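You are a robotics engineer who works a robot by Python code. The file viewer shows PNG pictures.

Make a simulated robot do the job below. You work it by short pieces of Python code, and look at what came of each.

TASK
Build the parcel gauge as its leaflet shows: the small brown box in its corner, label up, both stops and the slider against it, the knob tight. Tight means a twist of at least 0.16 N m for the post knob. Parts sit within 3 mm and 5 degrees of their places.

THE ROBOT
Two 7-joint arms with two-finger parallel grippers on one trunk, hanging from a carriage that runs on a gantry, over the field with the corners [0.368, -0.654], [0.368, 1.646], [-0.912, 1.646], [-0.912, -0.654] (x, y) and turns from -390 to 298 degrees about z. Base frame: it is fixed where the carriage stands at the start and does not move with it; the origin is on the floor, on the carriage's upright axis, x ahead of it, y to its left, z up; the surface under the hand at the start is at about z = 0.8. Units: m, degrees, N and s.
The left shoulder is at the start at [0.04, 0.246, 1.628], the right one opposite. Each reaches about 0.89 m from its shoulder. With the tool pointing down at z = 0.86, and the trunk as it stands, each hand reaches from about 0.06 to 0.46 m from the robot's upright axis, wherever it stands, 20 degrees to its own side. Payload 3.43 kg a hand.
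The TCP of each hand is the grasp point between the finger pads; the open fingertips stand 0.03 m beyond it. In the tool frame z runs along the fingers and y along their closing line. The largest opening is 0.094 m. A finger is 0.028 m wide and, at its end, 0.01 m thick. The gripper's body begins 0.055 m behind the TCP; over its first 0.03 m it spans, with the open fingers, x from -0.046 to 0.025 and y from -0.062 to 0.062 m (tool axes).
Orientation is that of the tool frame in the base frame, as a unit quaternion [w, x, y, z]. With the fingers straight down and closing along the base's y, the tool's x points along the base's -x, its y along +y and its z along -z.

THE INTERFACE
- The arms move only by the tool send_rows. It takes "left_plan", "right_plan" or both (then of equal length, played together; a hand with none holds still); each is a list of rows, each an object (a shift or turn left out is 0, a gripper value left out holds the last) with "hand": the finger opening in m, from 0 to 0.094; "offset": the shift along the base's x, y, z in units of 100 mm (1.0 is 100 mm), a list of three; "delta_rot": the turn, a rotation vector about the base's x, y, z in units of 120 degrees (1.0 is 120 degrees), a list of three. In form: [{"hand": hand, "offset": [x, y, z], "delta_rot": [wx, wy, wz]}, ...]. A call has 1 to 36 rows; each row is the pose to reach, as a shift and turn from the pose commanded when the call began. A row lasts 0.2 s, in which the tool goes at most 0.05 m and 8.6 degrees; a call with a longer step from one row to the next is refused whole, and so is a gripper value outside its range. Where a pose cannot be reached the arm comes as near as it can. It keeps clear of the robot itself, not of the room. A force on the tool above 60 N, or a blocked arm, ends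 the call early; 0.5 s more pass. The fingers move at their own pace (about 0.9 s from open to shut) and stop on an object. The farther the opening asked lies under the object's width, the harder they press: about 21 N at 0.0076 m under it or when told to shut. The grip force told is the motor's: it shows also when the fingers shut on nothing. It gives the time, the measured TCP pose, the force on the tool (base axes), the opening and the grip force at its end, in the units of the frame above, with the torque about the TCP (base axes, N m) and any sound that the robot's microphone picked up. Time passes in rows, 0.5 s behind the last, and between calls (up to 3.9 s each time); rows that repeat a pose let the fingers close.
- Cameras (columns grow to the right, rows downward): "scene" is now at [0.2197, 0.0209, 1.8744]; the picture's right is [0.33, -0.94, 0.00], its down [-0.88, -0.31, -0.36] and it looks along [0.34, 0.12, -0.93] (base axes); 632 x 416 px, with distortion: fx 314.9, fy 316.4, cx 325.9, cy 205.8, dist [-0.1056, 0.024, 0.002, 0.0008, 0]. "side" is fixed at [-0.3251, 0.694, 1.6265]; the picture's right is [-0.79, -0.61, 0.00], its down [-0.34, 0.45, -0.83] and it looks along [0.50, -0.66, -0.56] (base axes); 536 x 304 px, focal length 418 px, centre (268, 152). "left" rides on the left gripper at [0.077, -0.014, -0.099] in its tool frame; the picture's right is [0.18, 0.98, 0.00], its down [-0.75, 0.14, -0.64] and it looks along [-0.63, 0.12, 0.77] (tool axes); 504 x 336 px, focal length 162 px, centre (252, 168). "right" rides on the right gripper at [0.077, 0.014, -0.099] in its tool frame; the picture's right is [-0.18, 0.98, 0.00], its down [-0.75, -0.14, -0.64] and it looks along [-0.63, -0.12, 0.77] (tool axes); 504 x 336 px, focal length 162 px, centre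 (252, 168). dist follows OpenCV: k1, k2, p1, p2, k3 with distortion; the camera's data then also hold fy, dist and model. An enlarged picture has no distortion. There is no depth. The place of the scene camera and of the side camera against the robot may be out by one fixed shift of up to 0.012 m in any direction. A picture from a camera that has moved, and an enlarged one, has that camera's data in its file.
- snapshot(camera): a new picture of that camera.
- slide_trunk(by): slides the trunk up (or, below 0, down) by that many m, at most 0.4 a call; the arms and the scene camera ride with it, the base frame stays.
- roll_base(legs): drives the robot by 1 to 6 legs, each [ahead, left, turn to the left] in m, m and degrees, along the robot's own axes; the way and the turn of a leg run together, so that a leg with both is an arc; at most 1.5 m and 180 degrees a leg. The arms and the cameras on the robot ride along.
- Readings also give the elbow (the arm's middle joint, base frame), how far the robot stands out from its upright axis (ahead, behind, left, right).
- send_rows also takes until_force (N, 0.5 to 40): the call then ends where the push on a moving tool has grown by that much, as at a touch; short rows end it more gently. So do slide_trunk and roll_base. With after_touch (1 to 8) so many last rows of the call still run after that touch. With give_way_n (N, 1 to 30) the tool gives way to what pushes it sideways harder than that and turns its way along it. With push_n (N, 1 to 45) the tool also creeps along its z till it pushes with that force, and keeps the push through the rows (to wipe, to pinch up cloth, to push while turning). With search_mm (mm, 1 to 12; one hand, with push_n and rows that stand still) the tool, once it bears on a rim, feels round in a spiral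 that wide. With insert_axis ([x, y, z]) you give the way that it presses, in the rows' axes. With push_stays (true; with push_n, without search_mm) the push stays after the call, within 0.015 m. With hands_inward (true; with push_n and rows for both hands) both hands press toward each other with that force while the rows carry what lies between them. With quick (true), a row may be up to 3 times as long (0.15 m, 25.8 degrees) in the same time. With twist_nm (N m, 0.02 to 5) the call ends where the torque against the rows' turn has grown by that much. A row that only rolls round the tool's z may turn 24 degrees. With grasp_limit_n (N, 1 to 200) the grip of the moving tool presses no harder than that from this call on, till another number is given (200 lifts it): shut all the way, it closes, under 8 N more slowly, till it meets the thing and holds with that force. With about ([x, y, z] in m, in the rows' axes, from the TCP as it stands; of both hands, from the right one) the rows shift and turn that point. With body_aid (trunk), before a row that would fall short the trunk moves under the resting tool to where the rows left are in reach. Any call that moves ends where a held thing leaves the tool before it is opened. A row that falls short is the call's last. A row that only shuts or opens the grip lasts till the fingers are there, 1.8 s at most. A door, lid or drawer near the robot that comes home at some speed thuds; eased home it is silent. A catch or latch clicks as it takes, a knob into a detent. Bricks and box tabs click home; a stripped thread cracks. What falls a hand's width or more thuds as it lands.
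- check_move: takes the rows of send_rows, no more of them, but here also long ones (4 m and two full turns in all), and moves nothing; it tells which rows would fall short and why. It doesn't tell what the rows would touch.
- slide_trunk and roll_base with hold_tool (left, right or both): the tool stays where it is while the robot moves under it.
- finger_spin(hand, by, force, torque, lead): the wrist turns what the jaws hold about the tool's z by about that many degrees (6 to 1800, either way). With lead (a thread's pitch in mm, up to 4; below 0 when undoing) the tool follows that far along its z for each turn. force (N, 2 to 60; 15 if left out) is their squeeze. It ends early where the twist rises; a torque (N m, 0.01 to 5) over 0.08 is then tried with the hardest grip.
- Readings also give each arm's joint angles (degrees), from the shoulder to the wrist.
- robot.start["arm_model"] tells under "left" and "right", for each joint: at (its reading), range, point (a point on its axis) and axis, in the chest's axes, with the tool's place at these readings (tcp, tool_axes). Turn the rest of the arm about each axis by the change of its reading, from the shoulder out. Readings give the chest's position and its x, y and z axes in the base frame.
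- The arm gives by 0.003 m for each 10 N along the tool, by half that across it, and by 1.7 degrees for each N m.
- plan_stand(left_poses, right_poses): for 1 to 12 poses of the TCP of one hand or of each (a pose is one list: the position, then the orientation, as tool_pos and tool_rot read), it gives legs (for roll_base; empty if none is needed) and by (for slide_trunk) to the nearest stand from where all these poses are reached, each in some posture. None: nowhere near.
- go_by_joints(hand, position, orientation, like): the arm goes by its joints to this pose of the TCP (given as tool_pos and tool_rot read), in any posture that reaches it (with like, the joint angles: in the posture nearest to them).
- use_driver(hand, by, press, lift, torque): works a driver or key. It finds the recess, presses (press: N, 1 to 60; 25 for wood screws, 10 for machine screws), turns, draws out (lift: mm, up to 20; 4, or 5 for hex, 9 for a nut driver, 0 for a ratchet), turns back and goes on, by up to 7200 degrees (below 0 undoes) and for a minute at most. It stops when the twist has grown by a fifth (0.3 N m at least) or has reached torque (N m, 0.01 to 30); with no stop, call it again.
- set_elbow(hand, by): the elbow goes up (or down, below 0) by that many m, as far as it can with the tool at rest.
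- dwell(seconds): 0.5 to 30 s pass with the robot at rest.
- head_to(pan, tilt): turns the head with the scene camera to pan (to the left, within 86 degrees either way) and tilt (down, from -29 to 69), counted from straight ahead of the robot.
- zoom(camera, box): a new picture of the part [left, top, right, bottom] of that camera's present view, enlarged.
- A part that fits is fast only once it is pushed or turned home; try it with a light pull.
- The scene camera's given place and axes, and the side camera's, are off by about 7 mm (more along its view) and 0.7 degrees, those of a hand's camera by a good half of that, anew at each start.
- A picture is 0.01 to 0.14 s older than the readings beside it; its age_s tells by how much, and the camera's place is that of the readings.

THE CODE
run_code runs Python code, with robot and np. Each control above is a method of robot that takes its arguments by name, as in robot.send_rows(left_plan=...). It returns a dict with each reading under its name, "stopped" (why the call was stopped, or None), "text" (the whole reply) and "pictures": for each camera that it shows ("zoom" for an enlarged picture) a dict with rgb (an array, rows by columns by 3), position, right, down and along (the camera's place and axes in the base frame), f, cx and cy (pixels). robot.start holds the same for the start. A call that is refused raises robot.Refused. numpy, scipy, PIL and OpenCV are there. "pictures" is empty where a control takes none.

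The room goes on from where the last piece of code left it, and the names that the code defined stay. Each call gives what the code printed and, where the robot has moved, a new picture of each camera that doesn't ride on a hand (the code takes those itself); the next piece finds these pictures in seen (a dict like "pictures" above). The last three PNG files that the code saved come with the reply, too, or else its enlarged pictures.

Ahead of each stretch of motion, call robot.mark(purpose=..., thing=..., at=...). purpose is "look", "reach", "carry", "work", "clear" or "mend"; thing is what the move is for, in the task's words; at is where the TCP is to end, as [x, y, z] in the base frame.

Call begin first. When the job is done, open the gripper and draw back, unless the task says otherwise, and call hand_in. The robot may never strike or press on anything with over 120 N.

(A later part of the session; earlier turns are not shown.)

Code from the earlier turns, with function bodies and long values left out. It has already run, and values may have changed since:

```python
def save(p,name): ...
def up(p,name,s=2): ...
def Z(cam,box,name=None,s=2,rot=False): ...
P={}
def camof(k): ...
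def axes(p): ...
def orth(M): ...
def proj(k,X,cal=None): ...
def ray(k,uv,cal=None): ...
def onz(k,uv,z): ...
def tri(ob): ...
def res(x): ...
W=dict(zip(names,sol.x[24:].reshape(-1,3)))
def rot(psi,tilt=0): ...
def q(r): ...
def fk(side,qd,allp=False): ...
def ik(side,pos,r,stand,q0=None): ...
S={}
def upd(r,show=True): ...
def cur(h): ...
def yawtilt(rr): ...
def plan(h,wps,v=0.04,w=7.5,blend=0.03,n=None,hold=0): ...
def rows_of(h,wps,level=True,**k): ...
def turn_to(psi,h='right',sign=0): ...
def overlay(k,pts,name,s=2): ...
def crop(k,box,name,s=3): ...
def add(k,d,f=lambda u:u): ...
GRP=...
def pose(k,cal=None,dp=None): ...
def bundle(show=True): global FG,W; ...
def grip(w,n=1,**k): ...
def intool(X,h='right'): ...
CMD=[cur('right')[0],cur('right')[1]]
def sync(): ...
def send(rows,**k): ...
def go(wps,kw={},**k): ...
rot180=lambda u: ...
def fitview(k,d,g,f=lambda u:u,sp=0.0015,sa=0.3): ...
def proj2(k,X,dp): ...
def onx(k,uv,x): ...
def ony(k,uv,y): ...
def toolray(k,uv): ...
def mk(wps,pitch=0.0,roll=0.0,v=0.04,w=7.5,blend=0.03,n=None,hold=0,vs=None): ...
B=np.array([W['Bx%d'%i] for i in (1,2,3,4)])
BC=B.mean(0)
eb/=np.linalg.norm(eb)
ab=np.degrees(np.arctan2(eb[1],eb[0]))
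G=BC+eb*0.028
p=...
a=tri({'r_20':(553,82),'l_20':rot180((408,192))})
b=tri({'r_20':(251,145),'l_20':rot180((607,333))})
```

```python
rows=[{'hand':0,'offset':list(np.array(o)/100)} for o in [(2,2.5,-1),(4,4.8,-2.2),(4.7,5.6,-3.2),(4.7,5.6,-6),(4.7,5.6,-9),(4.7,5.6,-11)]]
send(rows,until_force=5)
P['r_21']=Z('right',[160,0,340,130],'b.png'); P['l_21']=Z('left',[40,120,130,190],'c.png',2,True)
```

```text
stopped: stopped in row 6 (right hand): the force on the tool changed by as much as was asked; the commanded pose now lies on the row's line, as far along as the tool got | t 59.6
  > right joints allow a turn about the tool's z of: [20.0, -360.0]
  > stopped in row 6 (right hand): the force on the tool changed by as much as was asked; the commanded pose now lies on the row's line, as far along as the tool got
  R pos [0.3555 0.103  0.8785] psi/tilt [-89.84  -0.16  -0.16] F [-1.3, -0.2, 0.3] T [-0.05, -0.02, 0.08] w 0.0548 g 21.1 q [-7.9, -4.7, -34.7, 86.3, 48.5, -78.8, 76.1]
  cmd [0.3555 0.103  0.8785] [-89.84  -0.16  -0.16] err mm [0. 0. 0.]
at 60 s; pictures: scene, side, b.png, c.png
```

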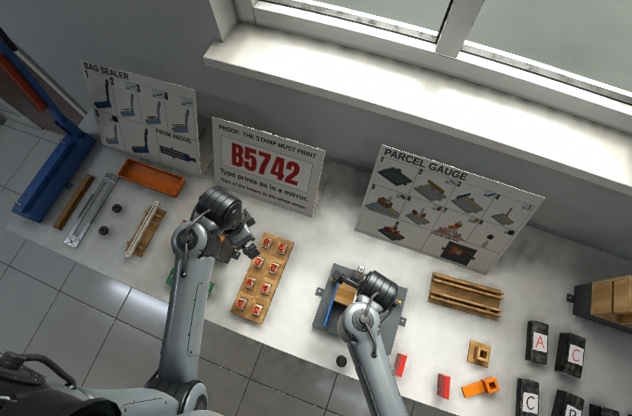

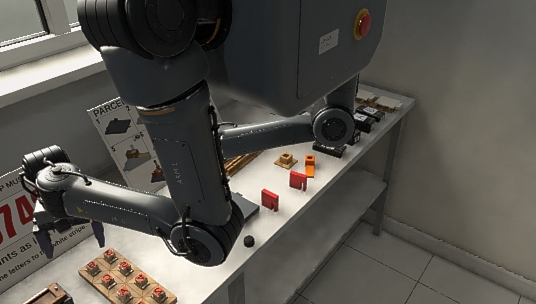

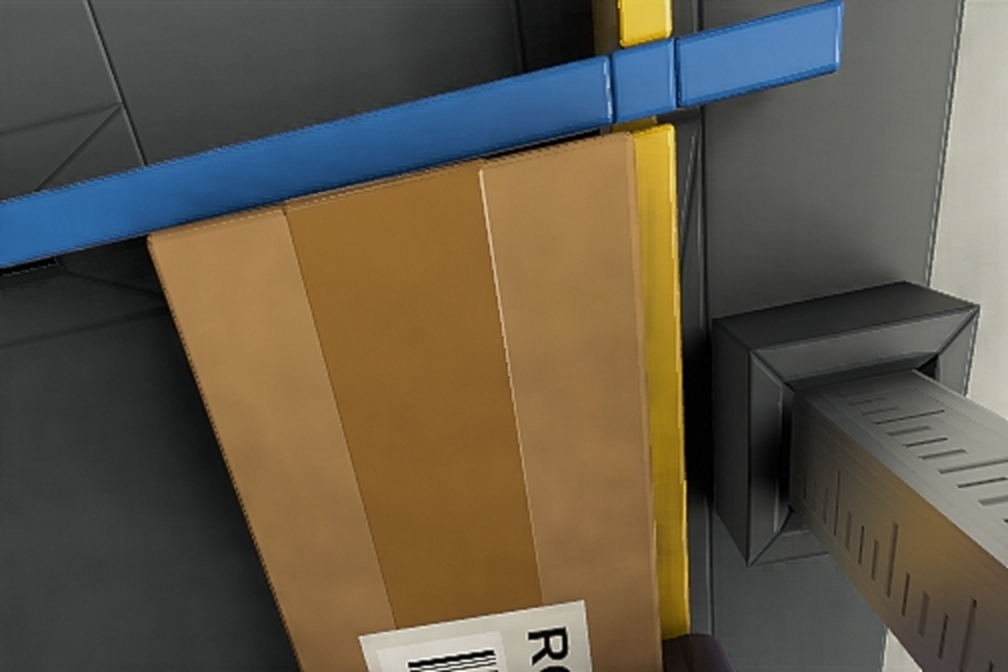

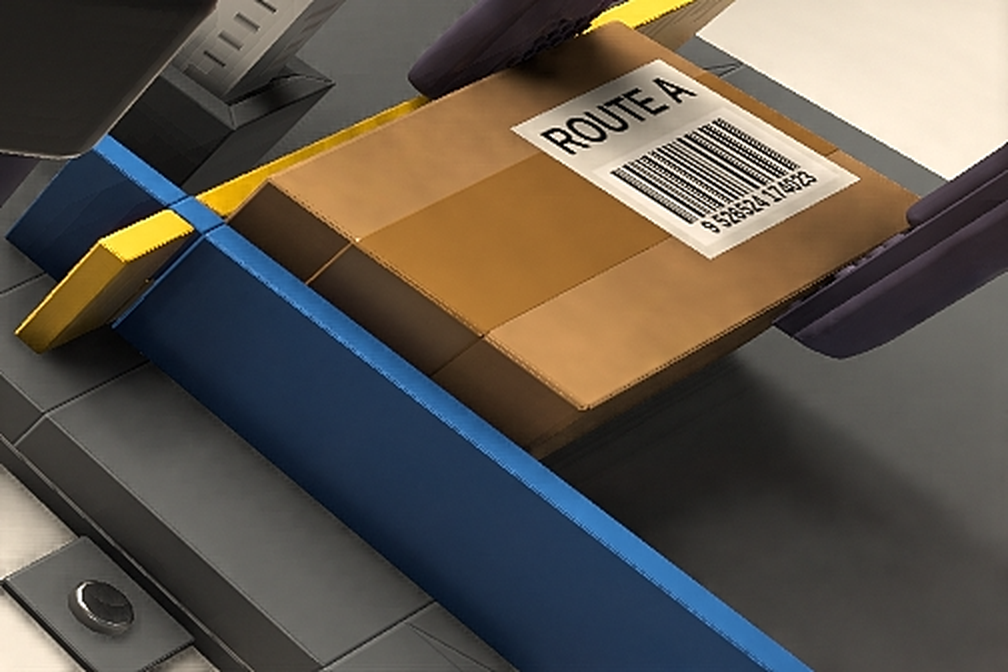

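```python
A_=np.array([W['A%d'%i] for i in (1,2,3,4)]); C_=np.array([W['C%d'%i] for i in (1,2,3,4)]); print(A_,C_)
ya=A_[[0,3],1].mean()
print('A notch',[ony('sd_stops',u,ya) for u in [(303,283),(462,366),(415,413),(415,498),(438,428),(440,514),(461,525)]])
CC=C_.mean(0); ec=(C_[0]+C_[1]-C_[2]-C_[3])/2; print(np.linalg.norm(ec)); ec/=np.linalg.norm(ec); ac=np.degrees(np.arctan2(ec[1],ec[0])); print(CC,ac)
robot.mark(purpose='clear',thing='small brown box',at=[0.353,0.10,0.91])
grip(0.066)
robot.mark(purpose='reach',thing='stop',at=[CC[0],CC[1],0.8716])
p=CMD[0].copy(); a=ac-180
go([(p+[-0.002,-0.003,0.025],-90,0.066),(p+[-0.02,-0.05,0.045],-100,0.06),([CC[0]+0.005,CC[1]+0.01,0.922],a+2,0.036),([CC[0],CC[1],0.895],a,0.034)],blend=0.015,vs=[0.02,0.035,0.04,0.015])
P['r_22']=Z('right',[160,30,370,190],'a.png'); overlay('r_22',W.values(),'a.png'); P['sc_22']=Z('scene',[310,245,400,325],'b.png'); P['sd_22']=Z('side',[260,130,340,205],'c.png')
```

```text
[[ 0.2592 -0.031   0.8537]
 [ 0.2593 -0.0444  0.8536]
 [ 0.2061 -0.0442  0.8537]
 [ 0.2061 -0.0305  0.8536]] [[ 0.2438 -0.151   0.8537]
 [ 0.2466 -0.1646  0.8536]
 [ 0.1938 -0.1739  0.8536]
 [ 0.1911 -0.1606  0.8537]]
A notch [array([ 0.2585, -0.0308,  0.8544]), array([ 0.2066, -0.0308,  0.8532]), array([ 0.2216, -0.0308,  0.8293]), array([ 0.2214, -0.0308,  0.7998]), array([ 0.2141, -0.0308,  0.8282]), array([ 0.2132, -0.0308,  0.7987]), array([ 0.2063, -0.0308,  0.7987])]
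0.05361564133796004
[ 0.2188 -0.1625  0.8536] 10.176686208487329
stopped: None | t 60.3
  > right joints allow a turn about the tool's z of: [20.0, -360.0]
  R pos [0.3574 0.1039 0.8774] psi/tilt [-89.84  -0.16  -0.16] F [0.9, -0.4, 0.9] T [0.02, -0.01, 0.03] w 0.0657 g 0.1 q [-7.8, -4.8, -34.6, 86.2, 48.5, -78.8, 76.1]
  cmd [0.3555 0.103  0.8785] [-89.84  -0.16  -0.16] err mm [ 1.9  0.9 -1.1]
NOT SENT 16 right hand would fall short: row 13 (row 13: the arm would meet the robot's body; short by 0.021 m and 6.0 degrees; another posture of the arm reaches the last pose; with body_aid the robot looks for a place from which the rows are in reach)
at 60 s; pictures: scene, side, a.png, b.png, c.png
```

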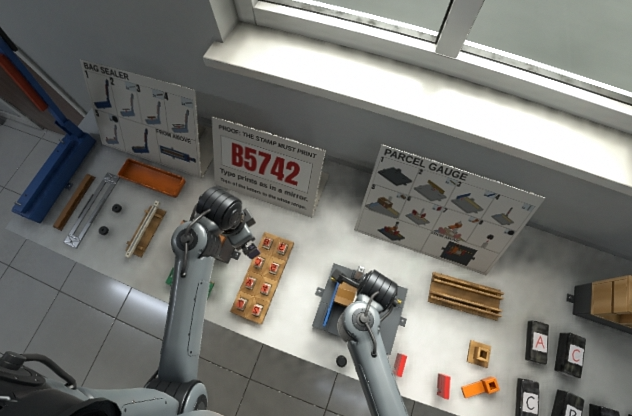

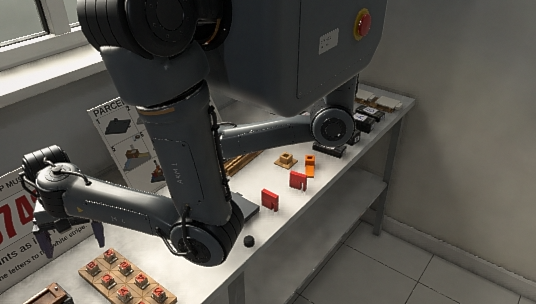

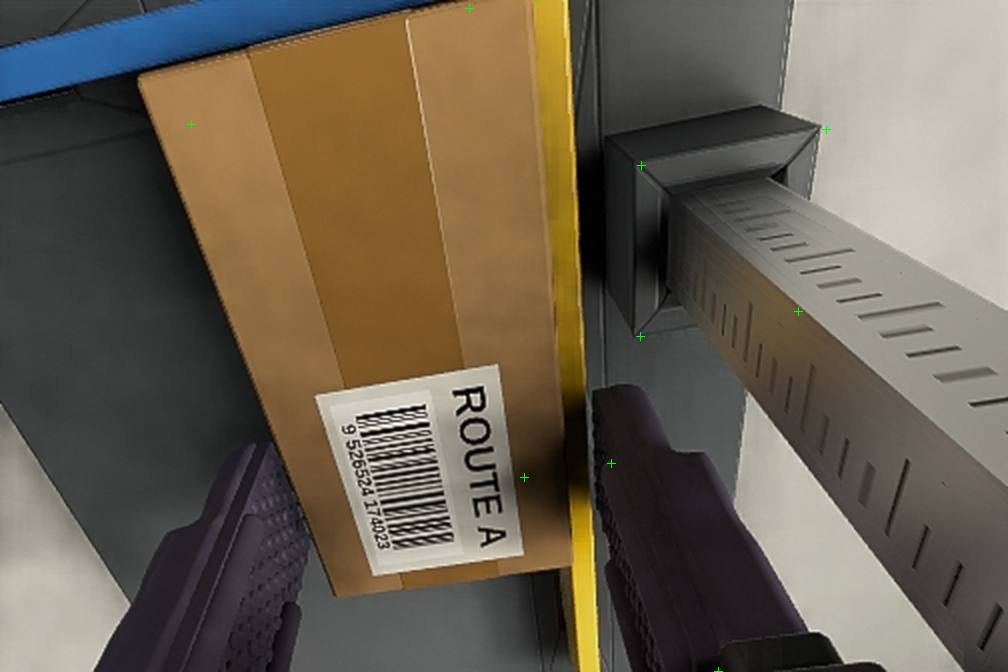

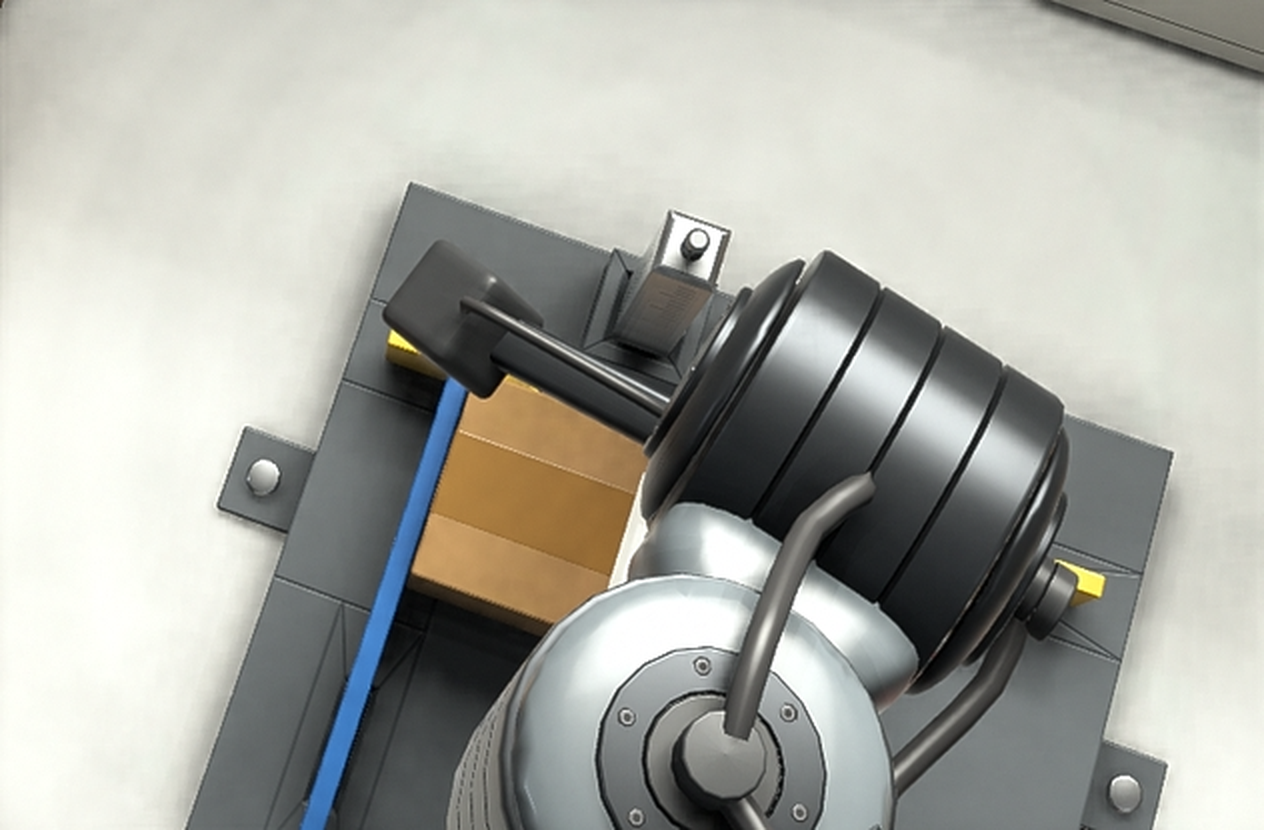

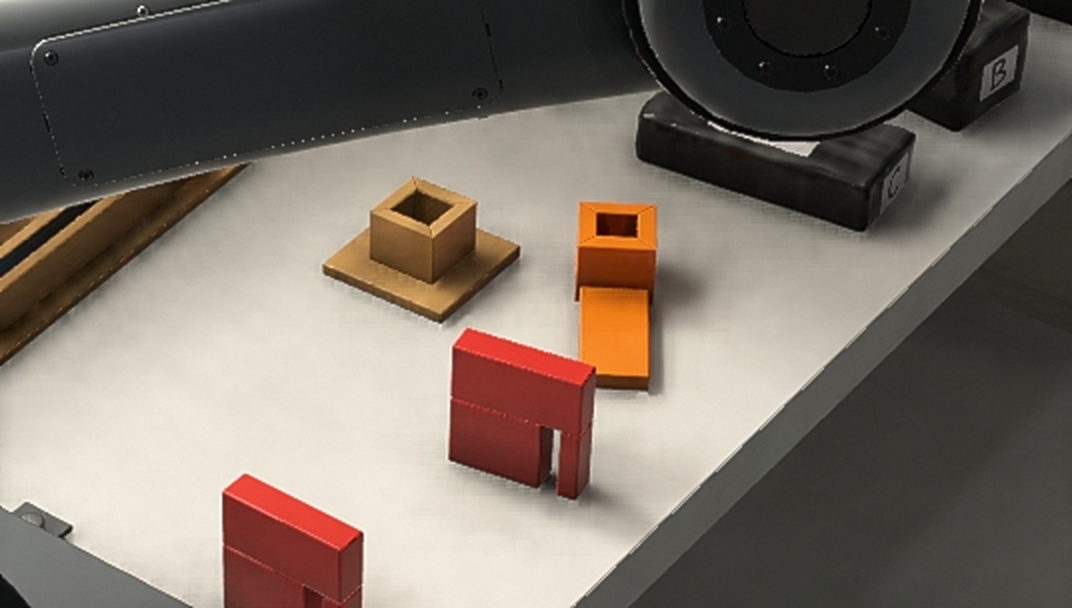

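```python
CMD[0]=cur('right')[0]
AC=A_.mean(0)
p=CMD[0].copy()
def chk(wps,**k):
    rows=mk(wps,**k); print(len(rows),robot.check_move(right_plan=rows)['text'])
def chkl(seq):
    p0,r0=CMD; rows=[]
    for pos,a in seq:
        rows.append({'offset':[float(x) for x in (np.array(pos)-p0)*10],'delta_rot':[0,0,float((a-yawtilt(r0)[0])/120)]})
    print(robot.check_move(right_plan=rows)['text'])
for a in (ac-180,ac):
  for zz in (0.922,0.905):
    chk([(p+[-0.002,-0.003,0.025],-90,0.066),(p+[-0.02,-0.05,0.04],-90+(a+90)*0.12,0.06),([CC[0]+0.005,CC[1]+0.01,zz],a,0.036),([CC[0],CC[1],0.872],a,0.034)],blend=0.015,vs=[0.02,0.035,0.04,0.015])
for a in (-180,0):
    chk([(p+[-0.002,-0.003,0.025],-90,0.066),(p+[-0.02,-0.03,0.04],-90+(a+90)*0.12,0.06),([AC[0]+0.005,AC[1]+0.01,0.915],a,0.036),([AC[0],AC[1],0.872],a,0.034)],blend=0.015,vs=[0.02,0.035,0.04,0.015])
```

```text
18 right hand would fall short: row 13 (row 13: the arm would meet the robot's body; short by 0.024 m and 7.0 degrees; another posture of the arm reaches the last pose; with body_aid the robot looks for a place from which the rows are in reach)
17 every row is in reach
21 every row is in reach
19 every row is in reach
19 every row is in reach
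19 every row is in reach
at 60 s; pictures: scene, side
```

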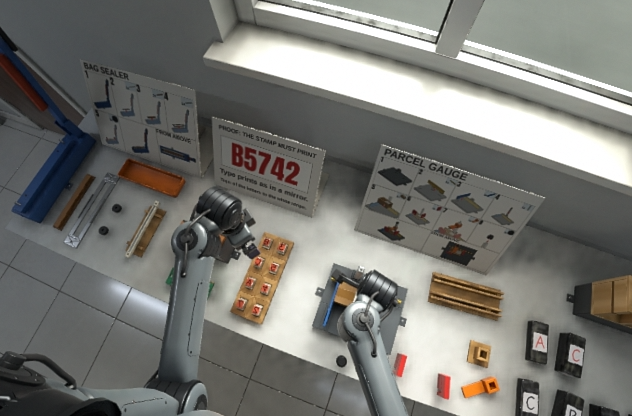

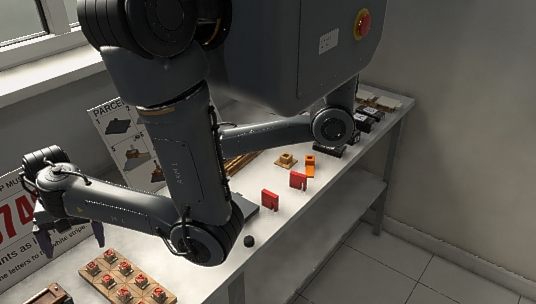

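```python
ea=(A_[0]+A_[1]-A_[2]-A_[3])/2; aa=np.degrees(np.arctan2(ea[1],ea[0])); print(AC,aa)
robot.mark(purpose='reach',thing='stop',at=[AC[0],AC[1],0.8716])
a=aa-180
go([(p+[-0.002,-0.003,0.025],-90,0.066),(p+[-0.02,-0.03,0.04],-101,0.06),([AC[0]+0.005,AC[1]+0.008,0.915],a+2,0.036),([AC[0],AC[1],0.893],a,0.034)],blend=0.015,vs=[0.02,0.035,0.04,0.015])
P['r_22']=Z('right',[160,30,370,190],'a.png'); overlay('r_22',W.values(),'a.png'); P['sc_22']=Z('scene',[310,245,400,325],'b.png'); P['sd_22']=Z('side',[235,140,325,220],'c.png')
```

```text
[ 0.2327 -0.0375  0.8537] -0.4191369266692159
stopped: None | t 64.4
  > right joints allow a turn about the tool's z of: [0.0, -360.0]
  R pos [ 0.232  -0.0375  0.8937] psi/tilt [179.31   0.     0.11] F [-0.4, -0.3, 0.2] T [0.0, -0.01, 0.05] w 0.0348 g 0.0 q [-35.6, -8.9, -11.0, 111.6, 47.8, -71.4, 138.3]
  cmd [ 0.2327 -0.0375  0.893 ] [179.58   0.     0.  ] err mm [-0.7  0.   0.7]
at 64 s; pictures: scene, side, a.png, b.png, c.png
```

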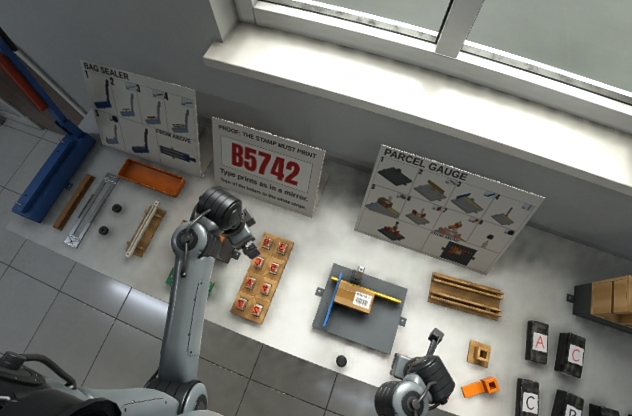

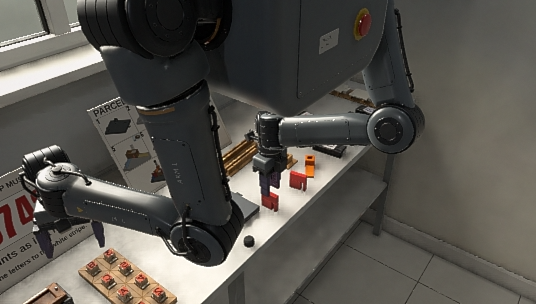

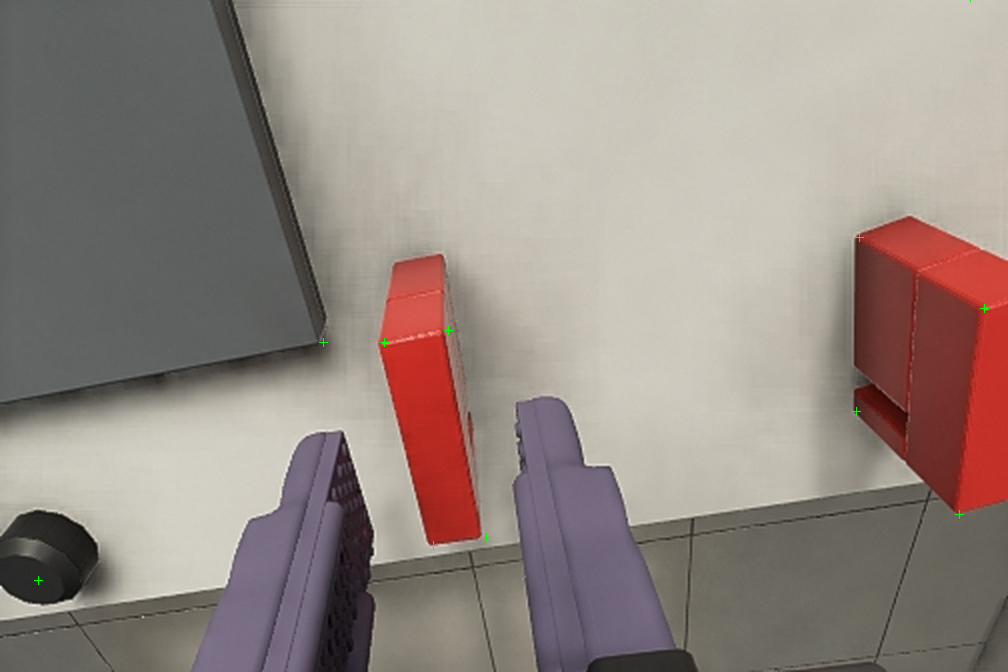

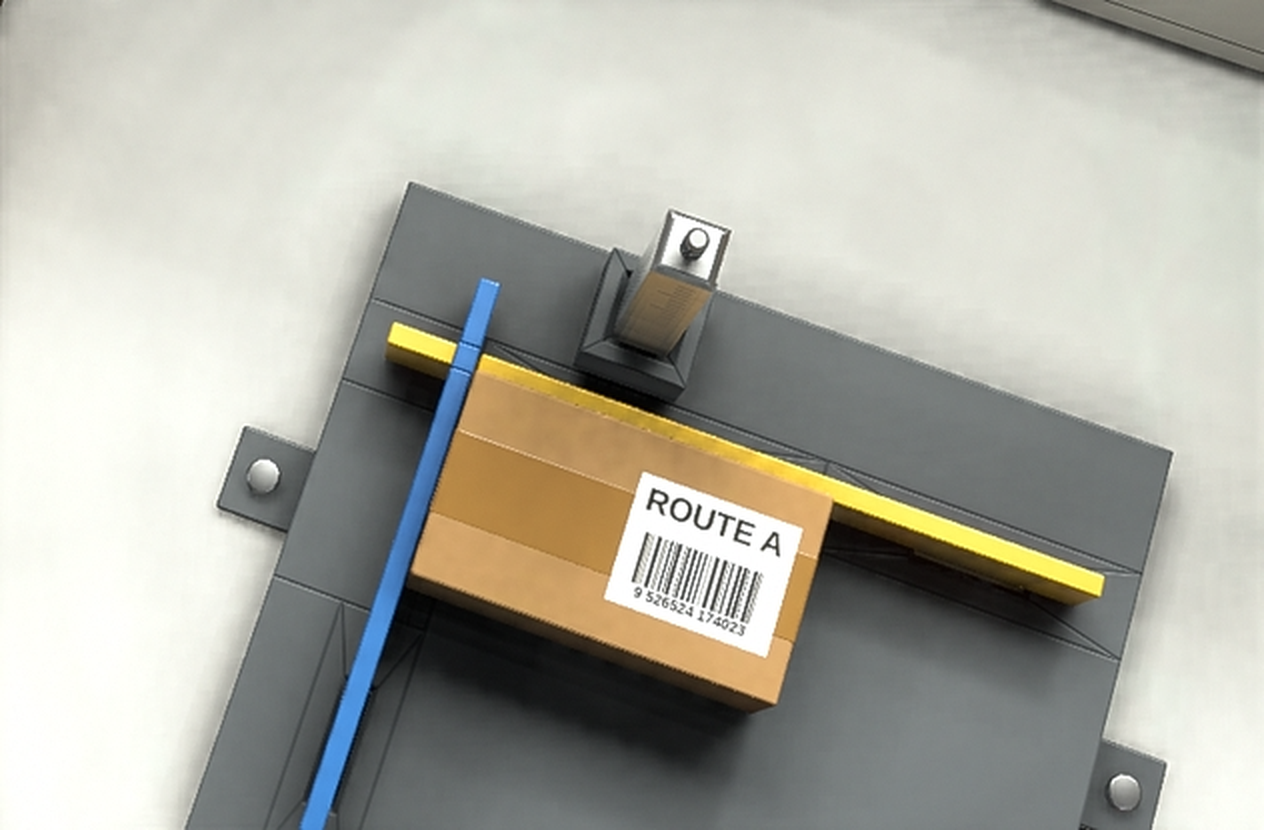

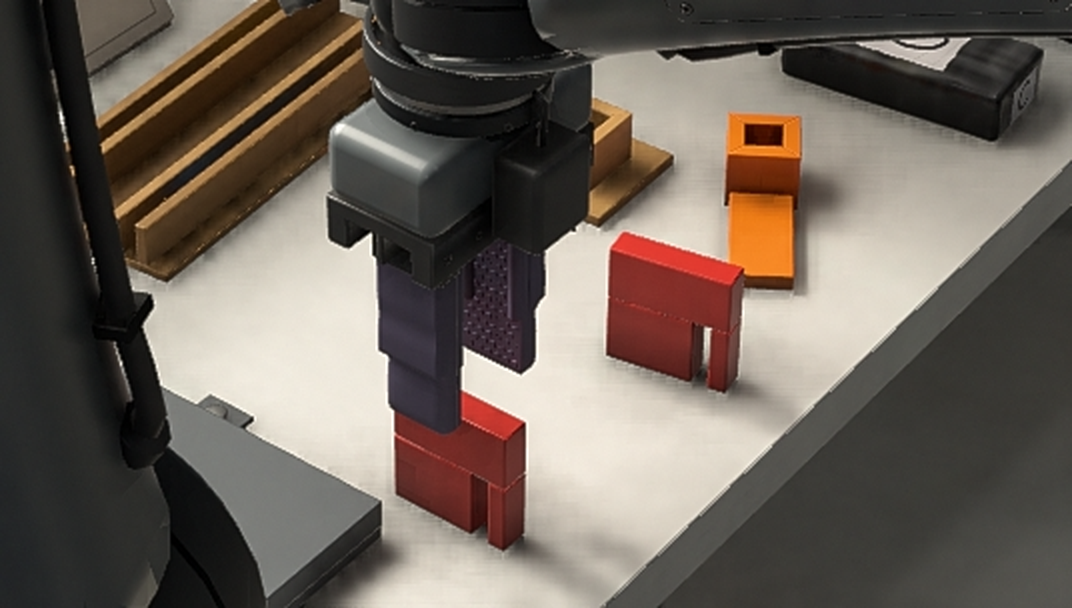

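```python
fitview('sc_22',{'B_FL':(410,182),'B_FR':(1172,452),'S1':(1141,574),'S2':(1118,658),'S7':(371,299),'S8':(342,379),'K2':(615,248),'K3':(581,350),'K4':(686,390)},'22')
print('box',[onz('sc_22',u,0.8566) for u in [(478,372),(834,499),(776,705),(411,576)]])
print('yellow',[onz('sc_22',u,0.8459) for u in [(394,322),(387,345),(1105,576),(1101,597)]])
print('blue',[onz('sc_22',u,0.8459) for u in [(482,279),(501,283),(304,820),(328,829)]])
go([([AC[0],AC[1],0.8716],aa-180,0.024)],v=0.015)
grip(0.0)
P['r_23']=Z('right',[180,70,330,170],'a.png'); P['sd_23']=Z('side',[245,170,305,220],'d.png')
if 0.010<S['right_grip_width']<0.016:
    TS=np.array([0.3715,0.062,0.925])
    robot.mark(purpose='carry',thing='stop',at=[0.3715,0.074,0.889])
    p=CMD[0].copy()
    go([(p+[0,0,0.025],aa-180,0),(p+[0.03,0.015,0.062],-140,0),(TS+[0,-0.003,0.012],-3,0),(TS,0,0)],blend=0.015,vs=[0.02,0.035,0.04,0.008],w=8,hold=1)
    P['r_24']=Z('right',[150,40,370,190],'b.png'); P['l_24']=Z('left',[30,160,120,220],'c.png',2,True)
```

```text
sc_22 shift mm [ 0.1  0.  -0.4] turn [-0.01 -0.    0.  ] res [0.5 0.1 1.2 1.4 0.9 0.5 0.5 1.6 2.2]
box [array([0.3829, 0.1804, 0.8566]), array([0.3832, 0.081 , 0.8566]), array([0.3286, 0.0807, 0.8566]), array([0.3272, 0.1802, 0.8566])]
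yellow [array([0.3895, 0.2062, 0.8459]), array([0.3831, 0.206 , 0.8459]), array([0.3899, 0.0062, 0.8459]), array([0.3843, 0.0058, 0.8459])]
blue [array([0.4086, 0.1872, 0.8459]), array([0.4094, 0.182 , 0.8459]), array([0.2616, 0.1866, 0.8459]), array([0.2617, 0.18  , 0.8459])]
stopped: None | t 66.3
  > right joints allow a turn about the tool's z of: [0.0, -360.0]
  R pos [ 0.232  -0.0376  0.8718] psi/tilt [179.2    0.12   0.11] F [-0.1, -0.2, -0.6] T [0.0, -0.01, -0.01] w 0.0237 g 0.1 q [-35.7, -8.4, -9.1, 108.1, 37.0, -69.4, 148.1]
  cmd [ 0.2327 -0.0375  0.8716] [179.58   0.     0.  ] err mm [-0.7 -0.1  0.2]
stopped: None | t 67.1
  > right joints allow a turn about the tool's z of: [0.0, -360.0]
  R pos [ 0.232  -0.0376  0.8717] psi/tilt [179.2    0.12   0.11] F [1.4, 0.0, -0.1] T [-0.03, -0.02, 0.0] w 0.0132 g 20.7 q [-35.7, -8.4, -9.0, 108.1, 37.0, -69.4, 148.1]
  cmd [ 0.2327 -0.0375  0.8716] [179.58   0.     0.  ] err mm [-0.7 -0.1  0.1]
NOT SENT 28 right hand would fall short: row 27, 28 (row 27: joint 5, 7 at its end (1 is at the shoulder); short by 0.001 m and 143.0 degrees; another posture of the arm reaches the last pose; with body_aid the robot looks for a place from which the rows are in reach)
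at 67 s; pictures: scene, side, d.png, b.png, c.png
```

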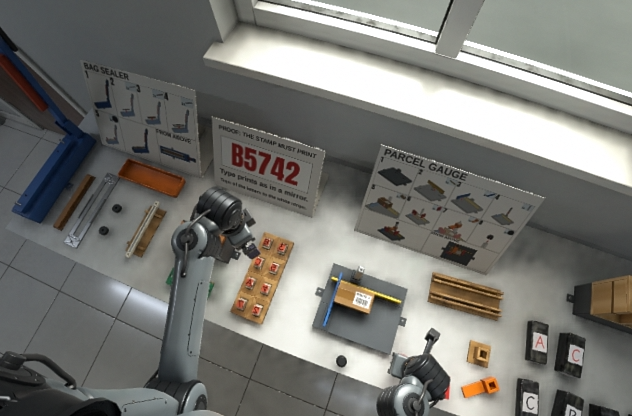

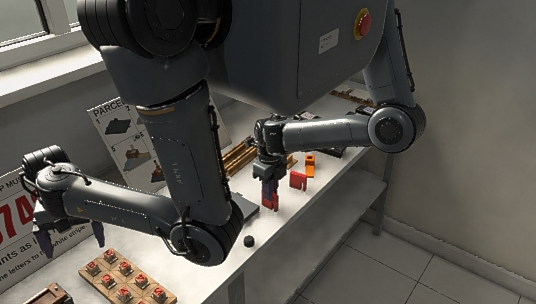

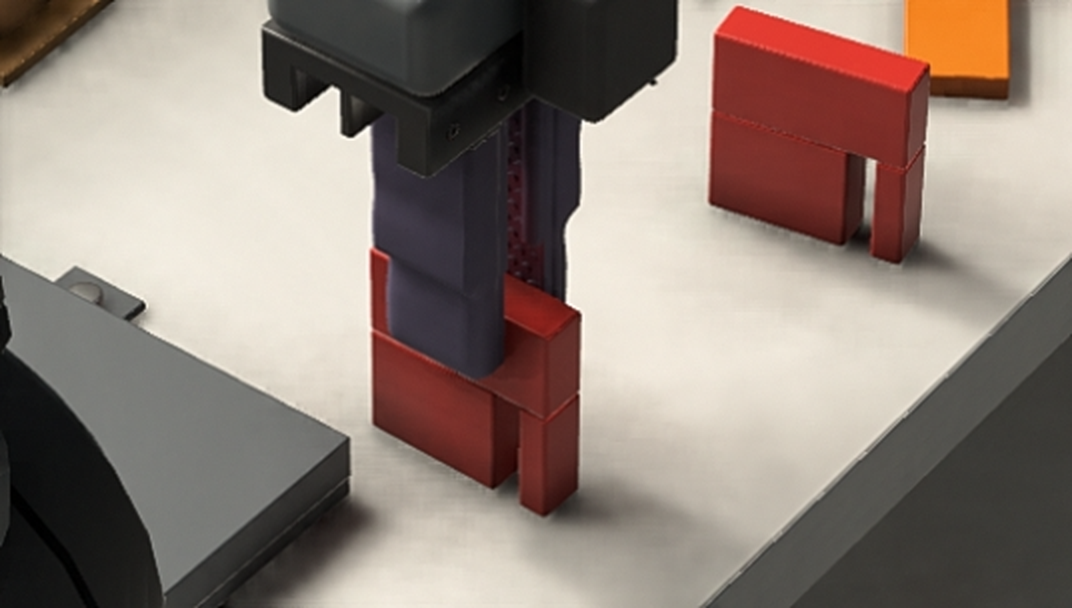

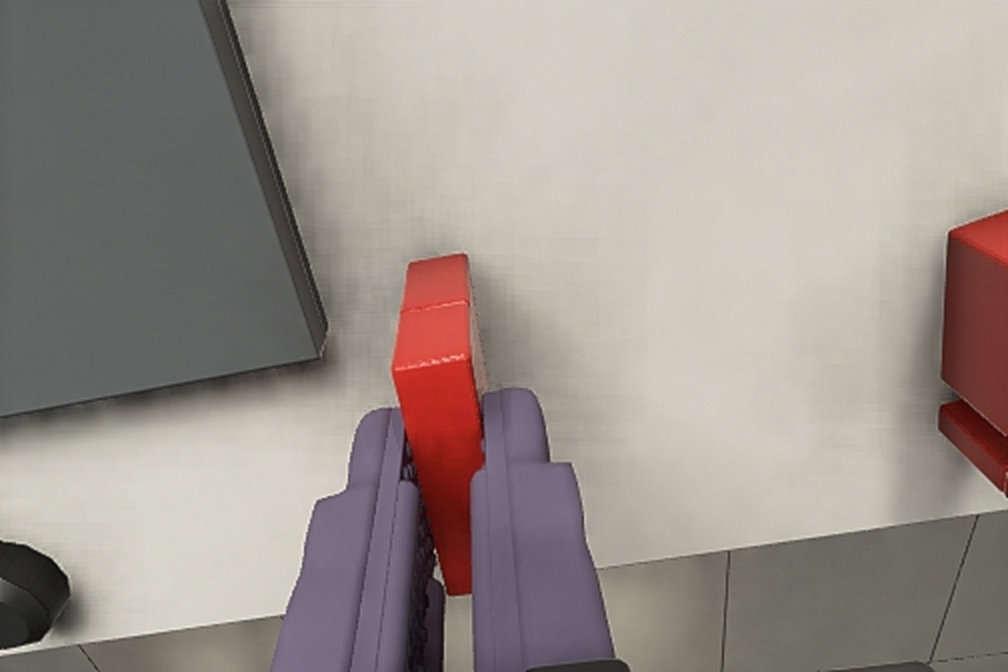

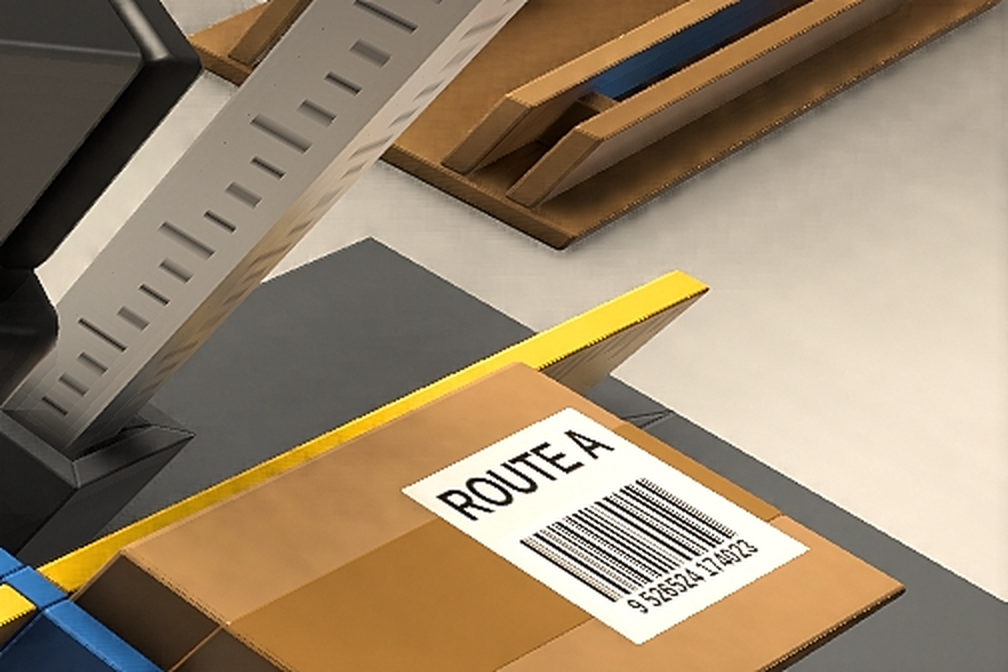

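```python
_mk=mk
def mk(*a,**k):
    rows=_mk(*a,**k); prev=np.zeros(3)
    for r_ in rows:
        v=np.array(r_['delta_rot']); n=np.linalg.norm(v)
        if n>1e-6:
            alt=v*(1-3/n)
            if np.linalg.norm(alt-prev)<np.linalg.norm(v-prev): v=alt
        r_['delta_rot']=[float(x) for x in v]; prev=v
    return rows
TS=np.array([0.3712,0.062,0.925])
go([(p+[0,0,0.025],aa-180,0),(p+[0.03,0.015,0.062],-140,0),(TS+[0,-0.003,0.012],-3,0),(TS,0,0)],blend=0.015,vs=[0.02,0.035,0.04,0.008],w=8,hold=1)
P['r_24']=Z('right',[150,40,370,190],'b.png'); P['l_24']=Z('left',[30,160,120,220],'c.png',2,True)
```

```text
stopped: None | t 72.9
  > right joints allow a turn about the tool's z of: [210.0, -270.0]
  R pos [0.3709 0.0615 0.9262] psi/tilt [-0.57  0.12  0.11] F [0.1, -0.4, -0.5] T [0.0, -0.02, 0.0] w 0.0131 g 20.9 q [-9.7, 3.6, -21.4, 100.2, -21.5, -89.9, 43.6]
  cmd [0.3712 0.062  0.925 ] [-0.  0.  0.] err mm [-0.3 -0.5  1.2]
at 73 s; pictures: scene, side, b.png, c.png
```

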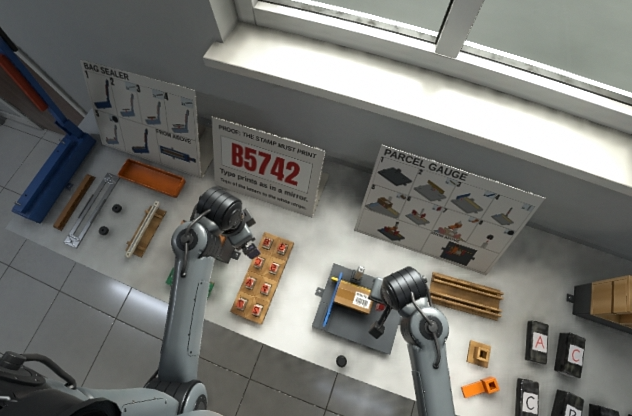

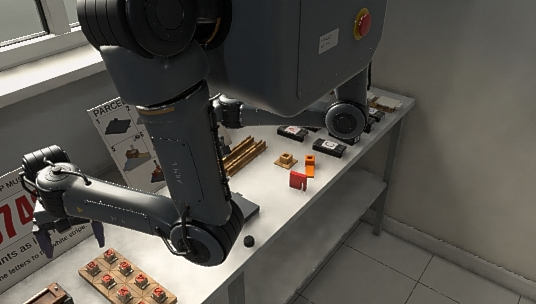

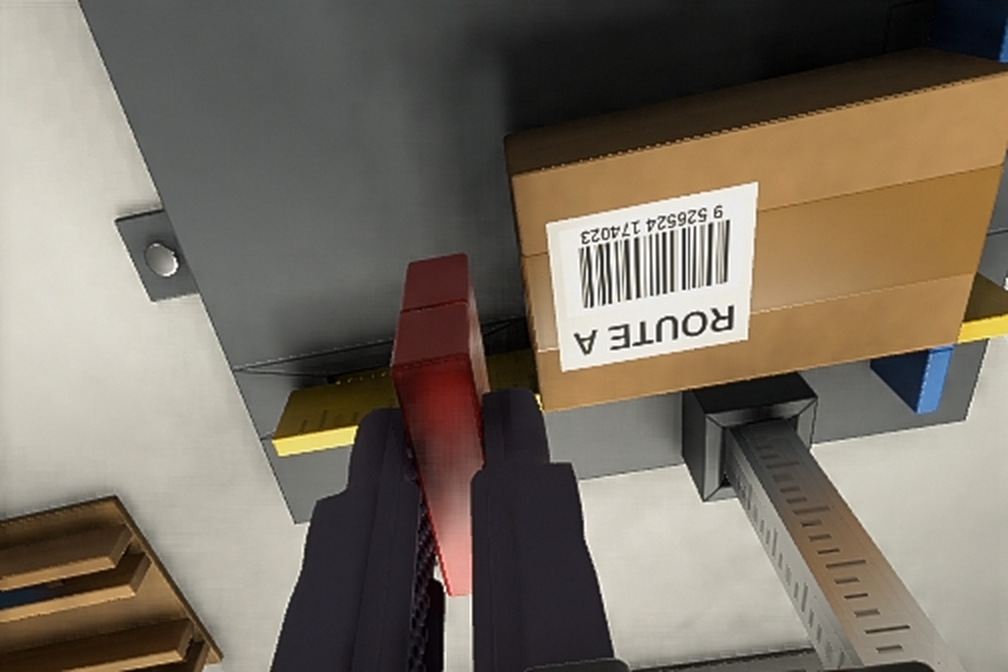

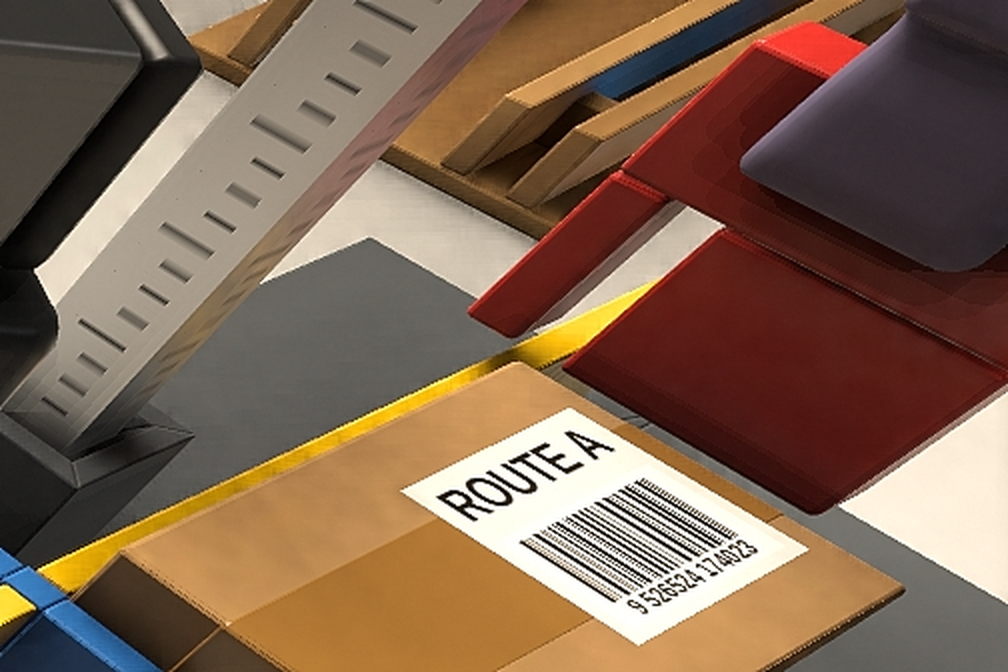

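```python
GRP['l_24']='5'
fitview('r_24',{'S2':(231,371),'B_FR':(295,523),'K4':(703,413),'K1':(703,502),'K3':(817,397),'B_FL':(965,420)},'24')
c=tri({'r_24':(466,253),'l_24':rot180((820,515))}); print('stop near bottom +y',c)
yy=c[1]
print([ony('l_24',rot180(u),yy) for u in [(468,313),(510,339),(562,366),(670,200),(728,227)]])
print('yellow',[onz('l_24',rot180(u),0.8459) for u in [(648,286),(500,355),(545,368),(60,560)]])
print('yellow R',[onz('r_24',u,0.8459) for u in [(271,440),(277,457),(356,425),(353,445)]])
print('box',[onz('r_24',u,0.8566) for u in [(512,175),(544,411)]], onz('l_24',rot180((520,362)),0.8566))
```

```text
r_24 shift mm [-0.1  1.3 -0.2] turn [ 0.01 -0.02  0.05] res [1.3 1.5 3.  0.3 1.7 0.3]
stop near bottom +y [0.3427 0.069  0.8543]
[array([0.3957, 0.069 , 0.8539]), array([0.3886, 0.069 , 0.8537]), array([0.3805, 0.069 , 0.8541]), array([0.3881, 0.069 , 0.8841]), array([0.3801, 0.069 , 0.8844])]
yellow [array([0.3893, 0.016 , 0.8459]), array([0.3892, 0.0603, 0.8459]), array([0.3838, 0.0566, 0.8459]), array([0.3892, 0.1754, 0.8459])]
yellow R [array([0.3844, 0.0063, 0.8459]), array([0.3899, 0.0061, 0.8459]), array([0.3842, 0.0308, 0.8459]), array([0.3901, 0.0283, 0.8459])]
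box [array([0.3289, 0.0813, 0.8566]), array([0.3837, 0.0818, 0.8566])] [0.3833 0.0791 0.8566]
at 73 s; pictures: none, as the robot has not moved
```

```python
dx=1.9
O=[(1.2,0,-1),(dx,0,-3),(dx,0,-7),(dx,0,-12),(dx,0,-17),(dx,0,-22),(dx,0.5,-27),(dx,1.5,-32),(dx,4,-35.5),(dx,7.5,-36.3),(dx,10.5,-36.3),(dx,12.5,-36.3),(dx,14,-36.3),(dx,15.5,-36.3)]
rows=[{'hand':0,'offset':list(np.array(o)/100),'delta_rot':[0,0,0.3/120]} for o in O]
send(rows,until_force=4)
P['r_25']=Z('right',[150,40,370,190],'b.png'); P['l_25']=Z('left',[30,150,120,210],'c.png',2,True)
```

```text
stopped: stopped in row 4 (right hand): the force on the tool changed by as much as was asked; the commanded pose now lies on the row's line, as far along as the tool got | t 74.3
  > right joints allow a turn about the tool's z of: [220.0, -270.0]
  > stopped in row 4 (right hand): the force on the tool changed by as much as was asked; the commanded pose now lies on the row's line, as far along as the tool got
  R pos [0.3708 0.0628 0.9188] psi/tilt [0.11 0.23 0.11] F [0.9, 0.9, 0.2] T [0.01, 0.01, -0.02] w 0.0131 g 20.6 q [-9.2, 3.9, -21.8, 98.8, -21.4, -88.8, 43.4]
  cmd [0.3708 0.0628 0.9188] [0.11 0.23 0.11] err mm [0. 0. 0.]
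at 74 s; pictures: scene, side, b.png, c.png
```

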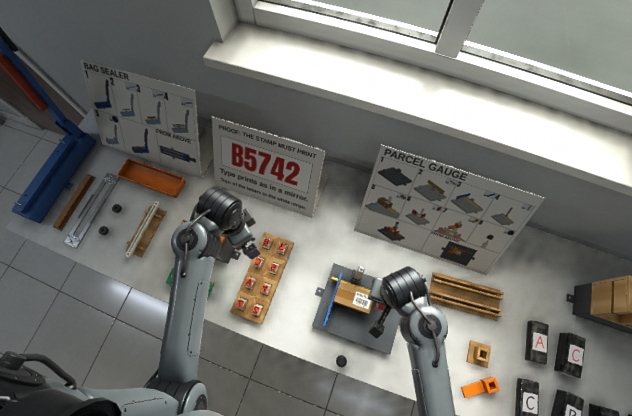

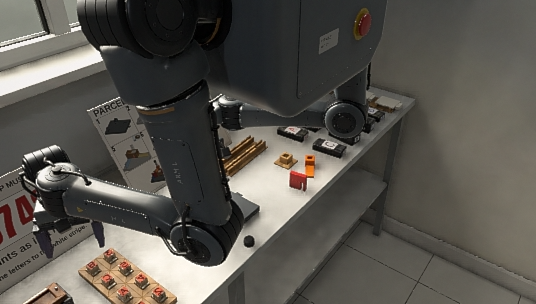

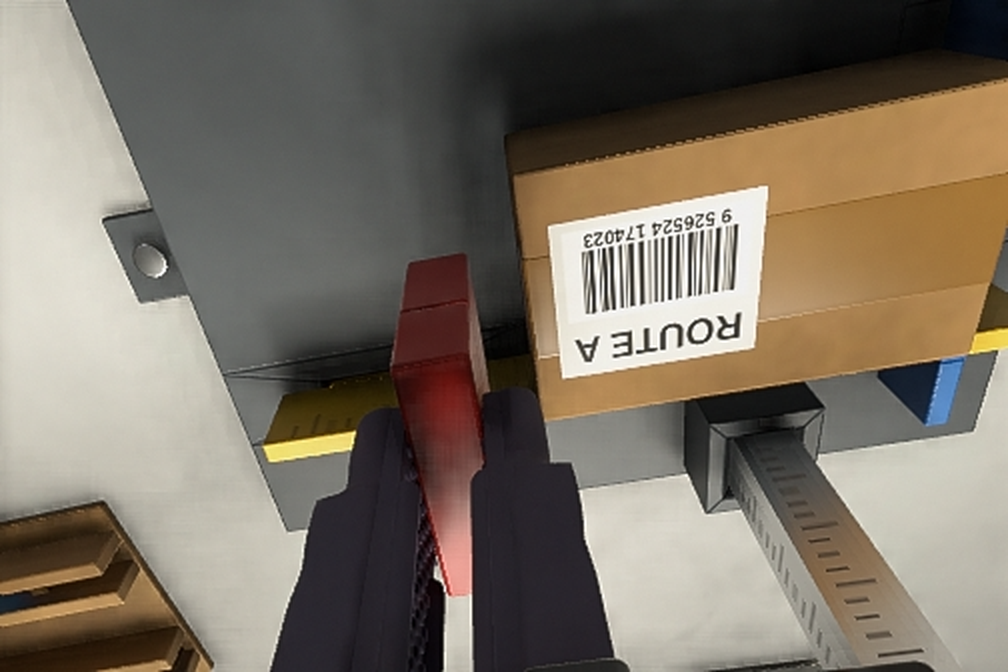

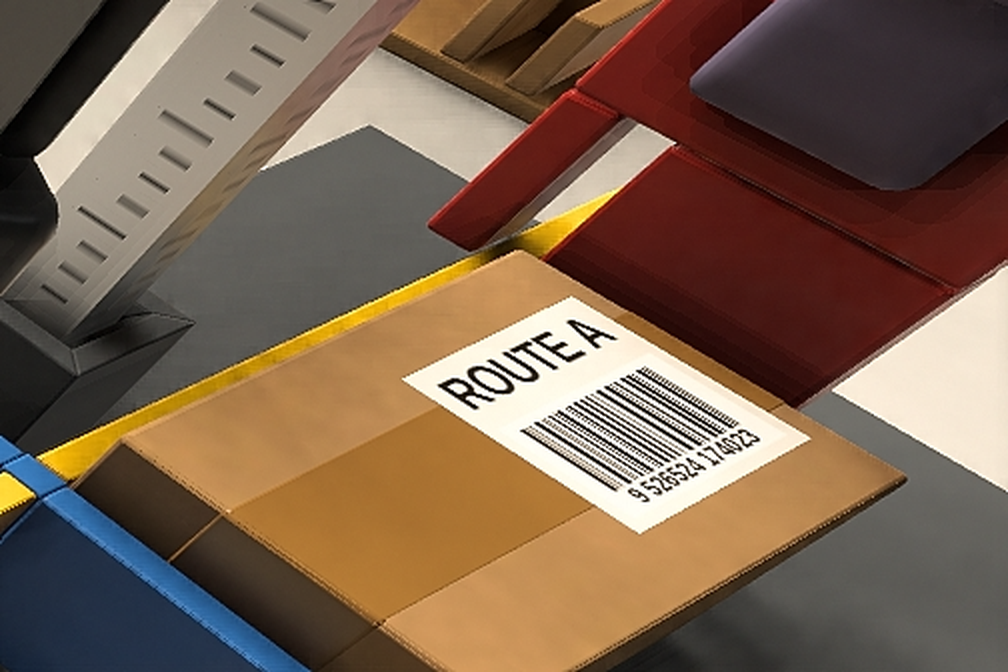

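```python
GRP['l_25']='5'
print([ony('l_25',rot180(u),0.0695) for u in [(428,225),(471,251),(622,117),(680,144)]])
robot.mark(purpose='mend',thing='stop',at=[0.373,0.063,0.92])
send([{'hand':0,'offset':[0.008,0,0.02]},{'hand':0,'offset':[0.014,0,0.025]}])
P['l_26']=Z('left',[50,160,110,200],'c.png',2,True)
```

```text
[array([0.3971, 0.0695, 0.8472]), array([0.3897, 0.0695, 0.8472]), array([0.3895, 0.0695, 0.8773]), array([0.3813, 0.0695, 0.8778])]
stopped: None | t 75.1
  > right joints allow a turn about the tool's z of: [220.0, -270.0]
  R pos [0.3718 0.0623 0.9225] psi/tilt [0.11 0.23 0.11] F [0.8, -0.2, -0.5] T [0.05, 0.01, 0.02] w 0.0131 g 20.9 q [-9.2, 3.7, -21.4, 99.0, -21.5, -89.2, 43.1]
  cmd [0.3722 0.0628 0.9213] [0.11 0.23 0.11] err mm [-0.4 -0.5  1.2]
at 75 s; pictures: scene, side, c.png
```

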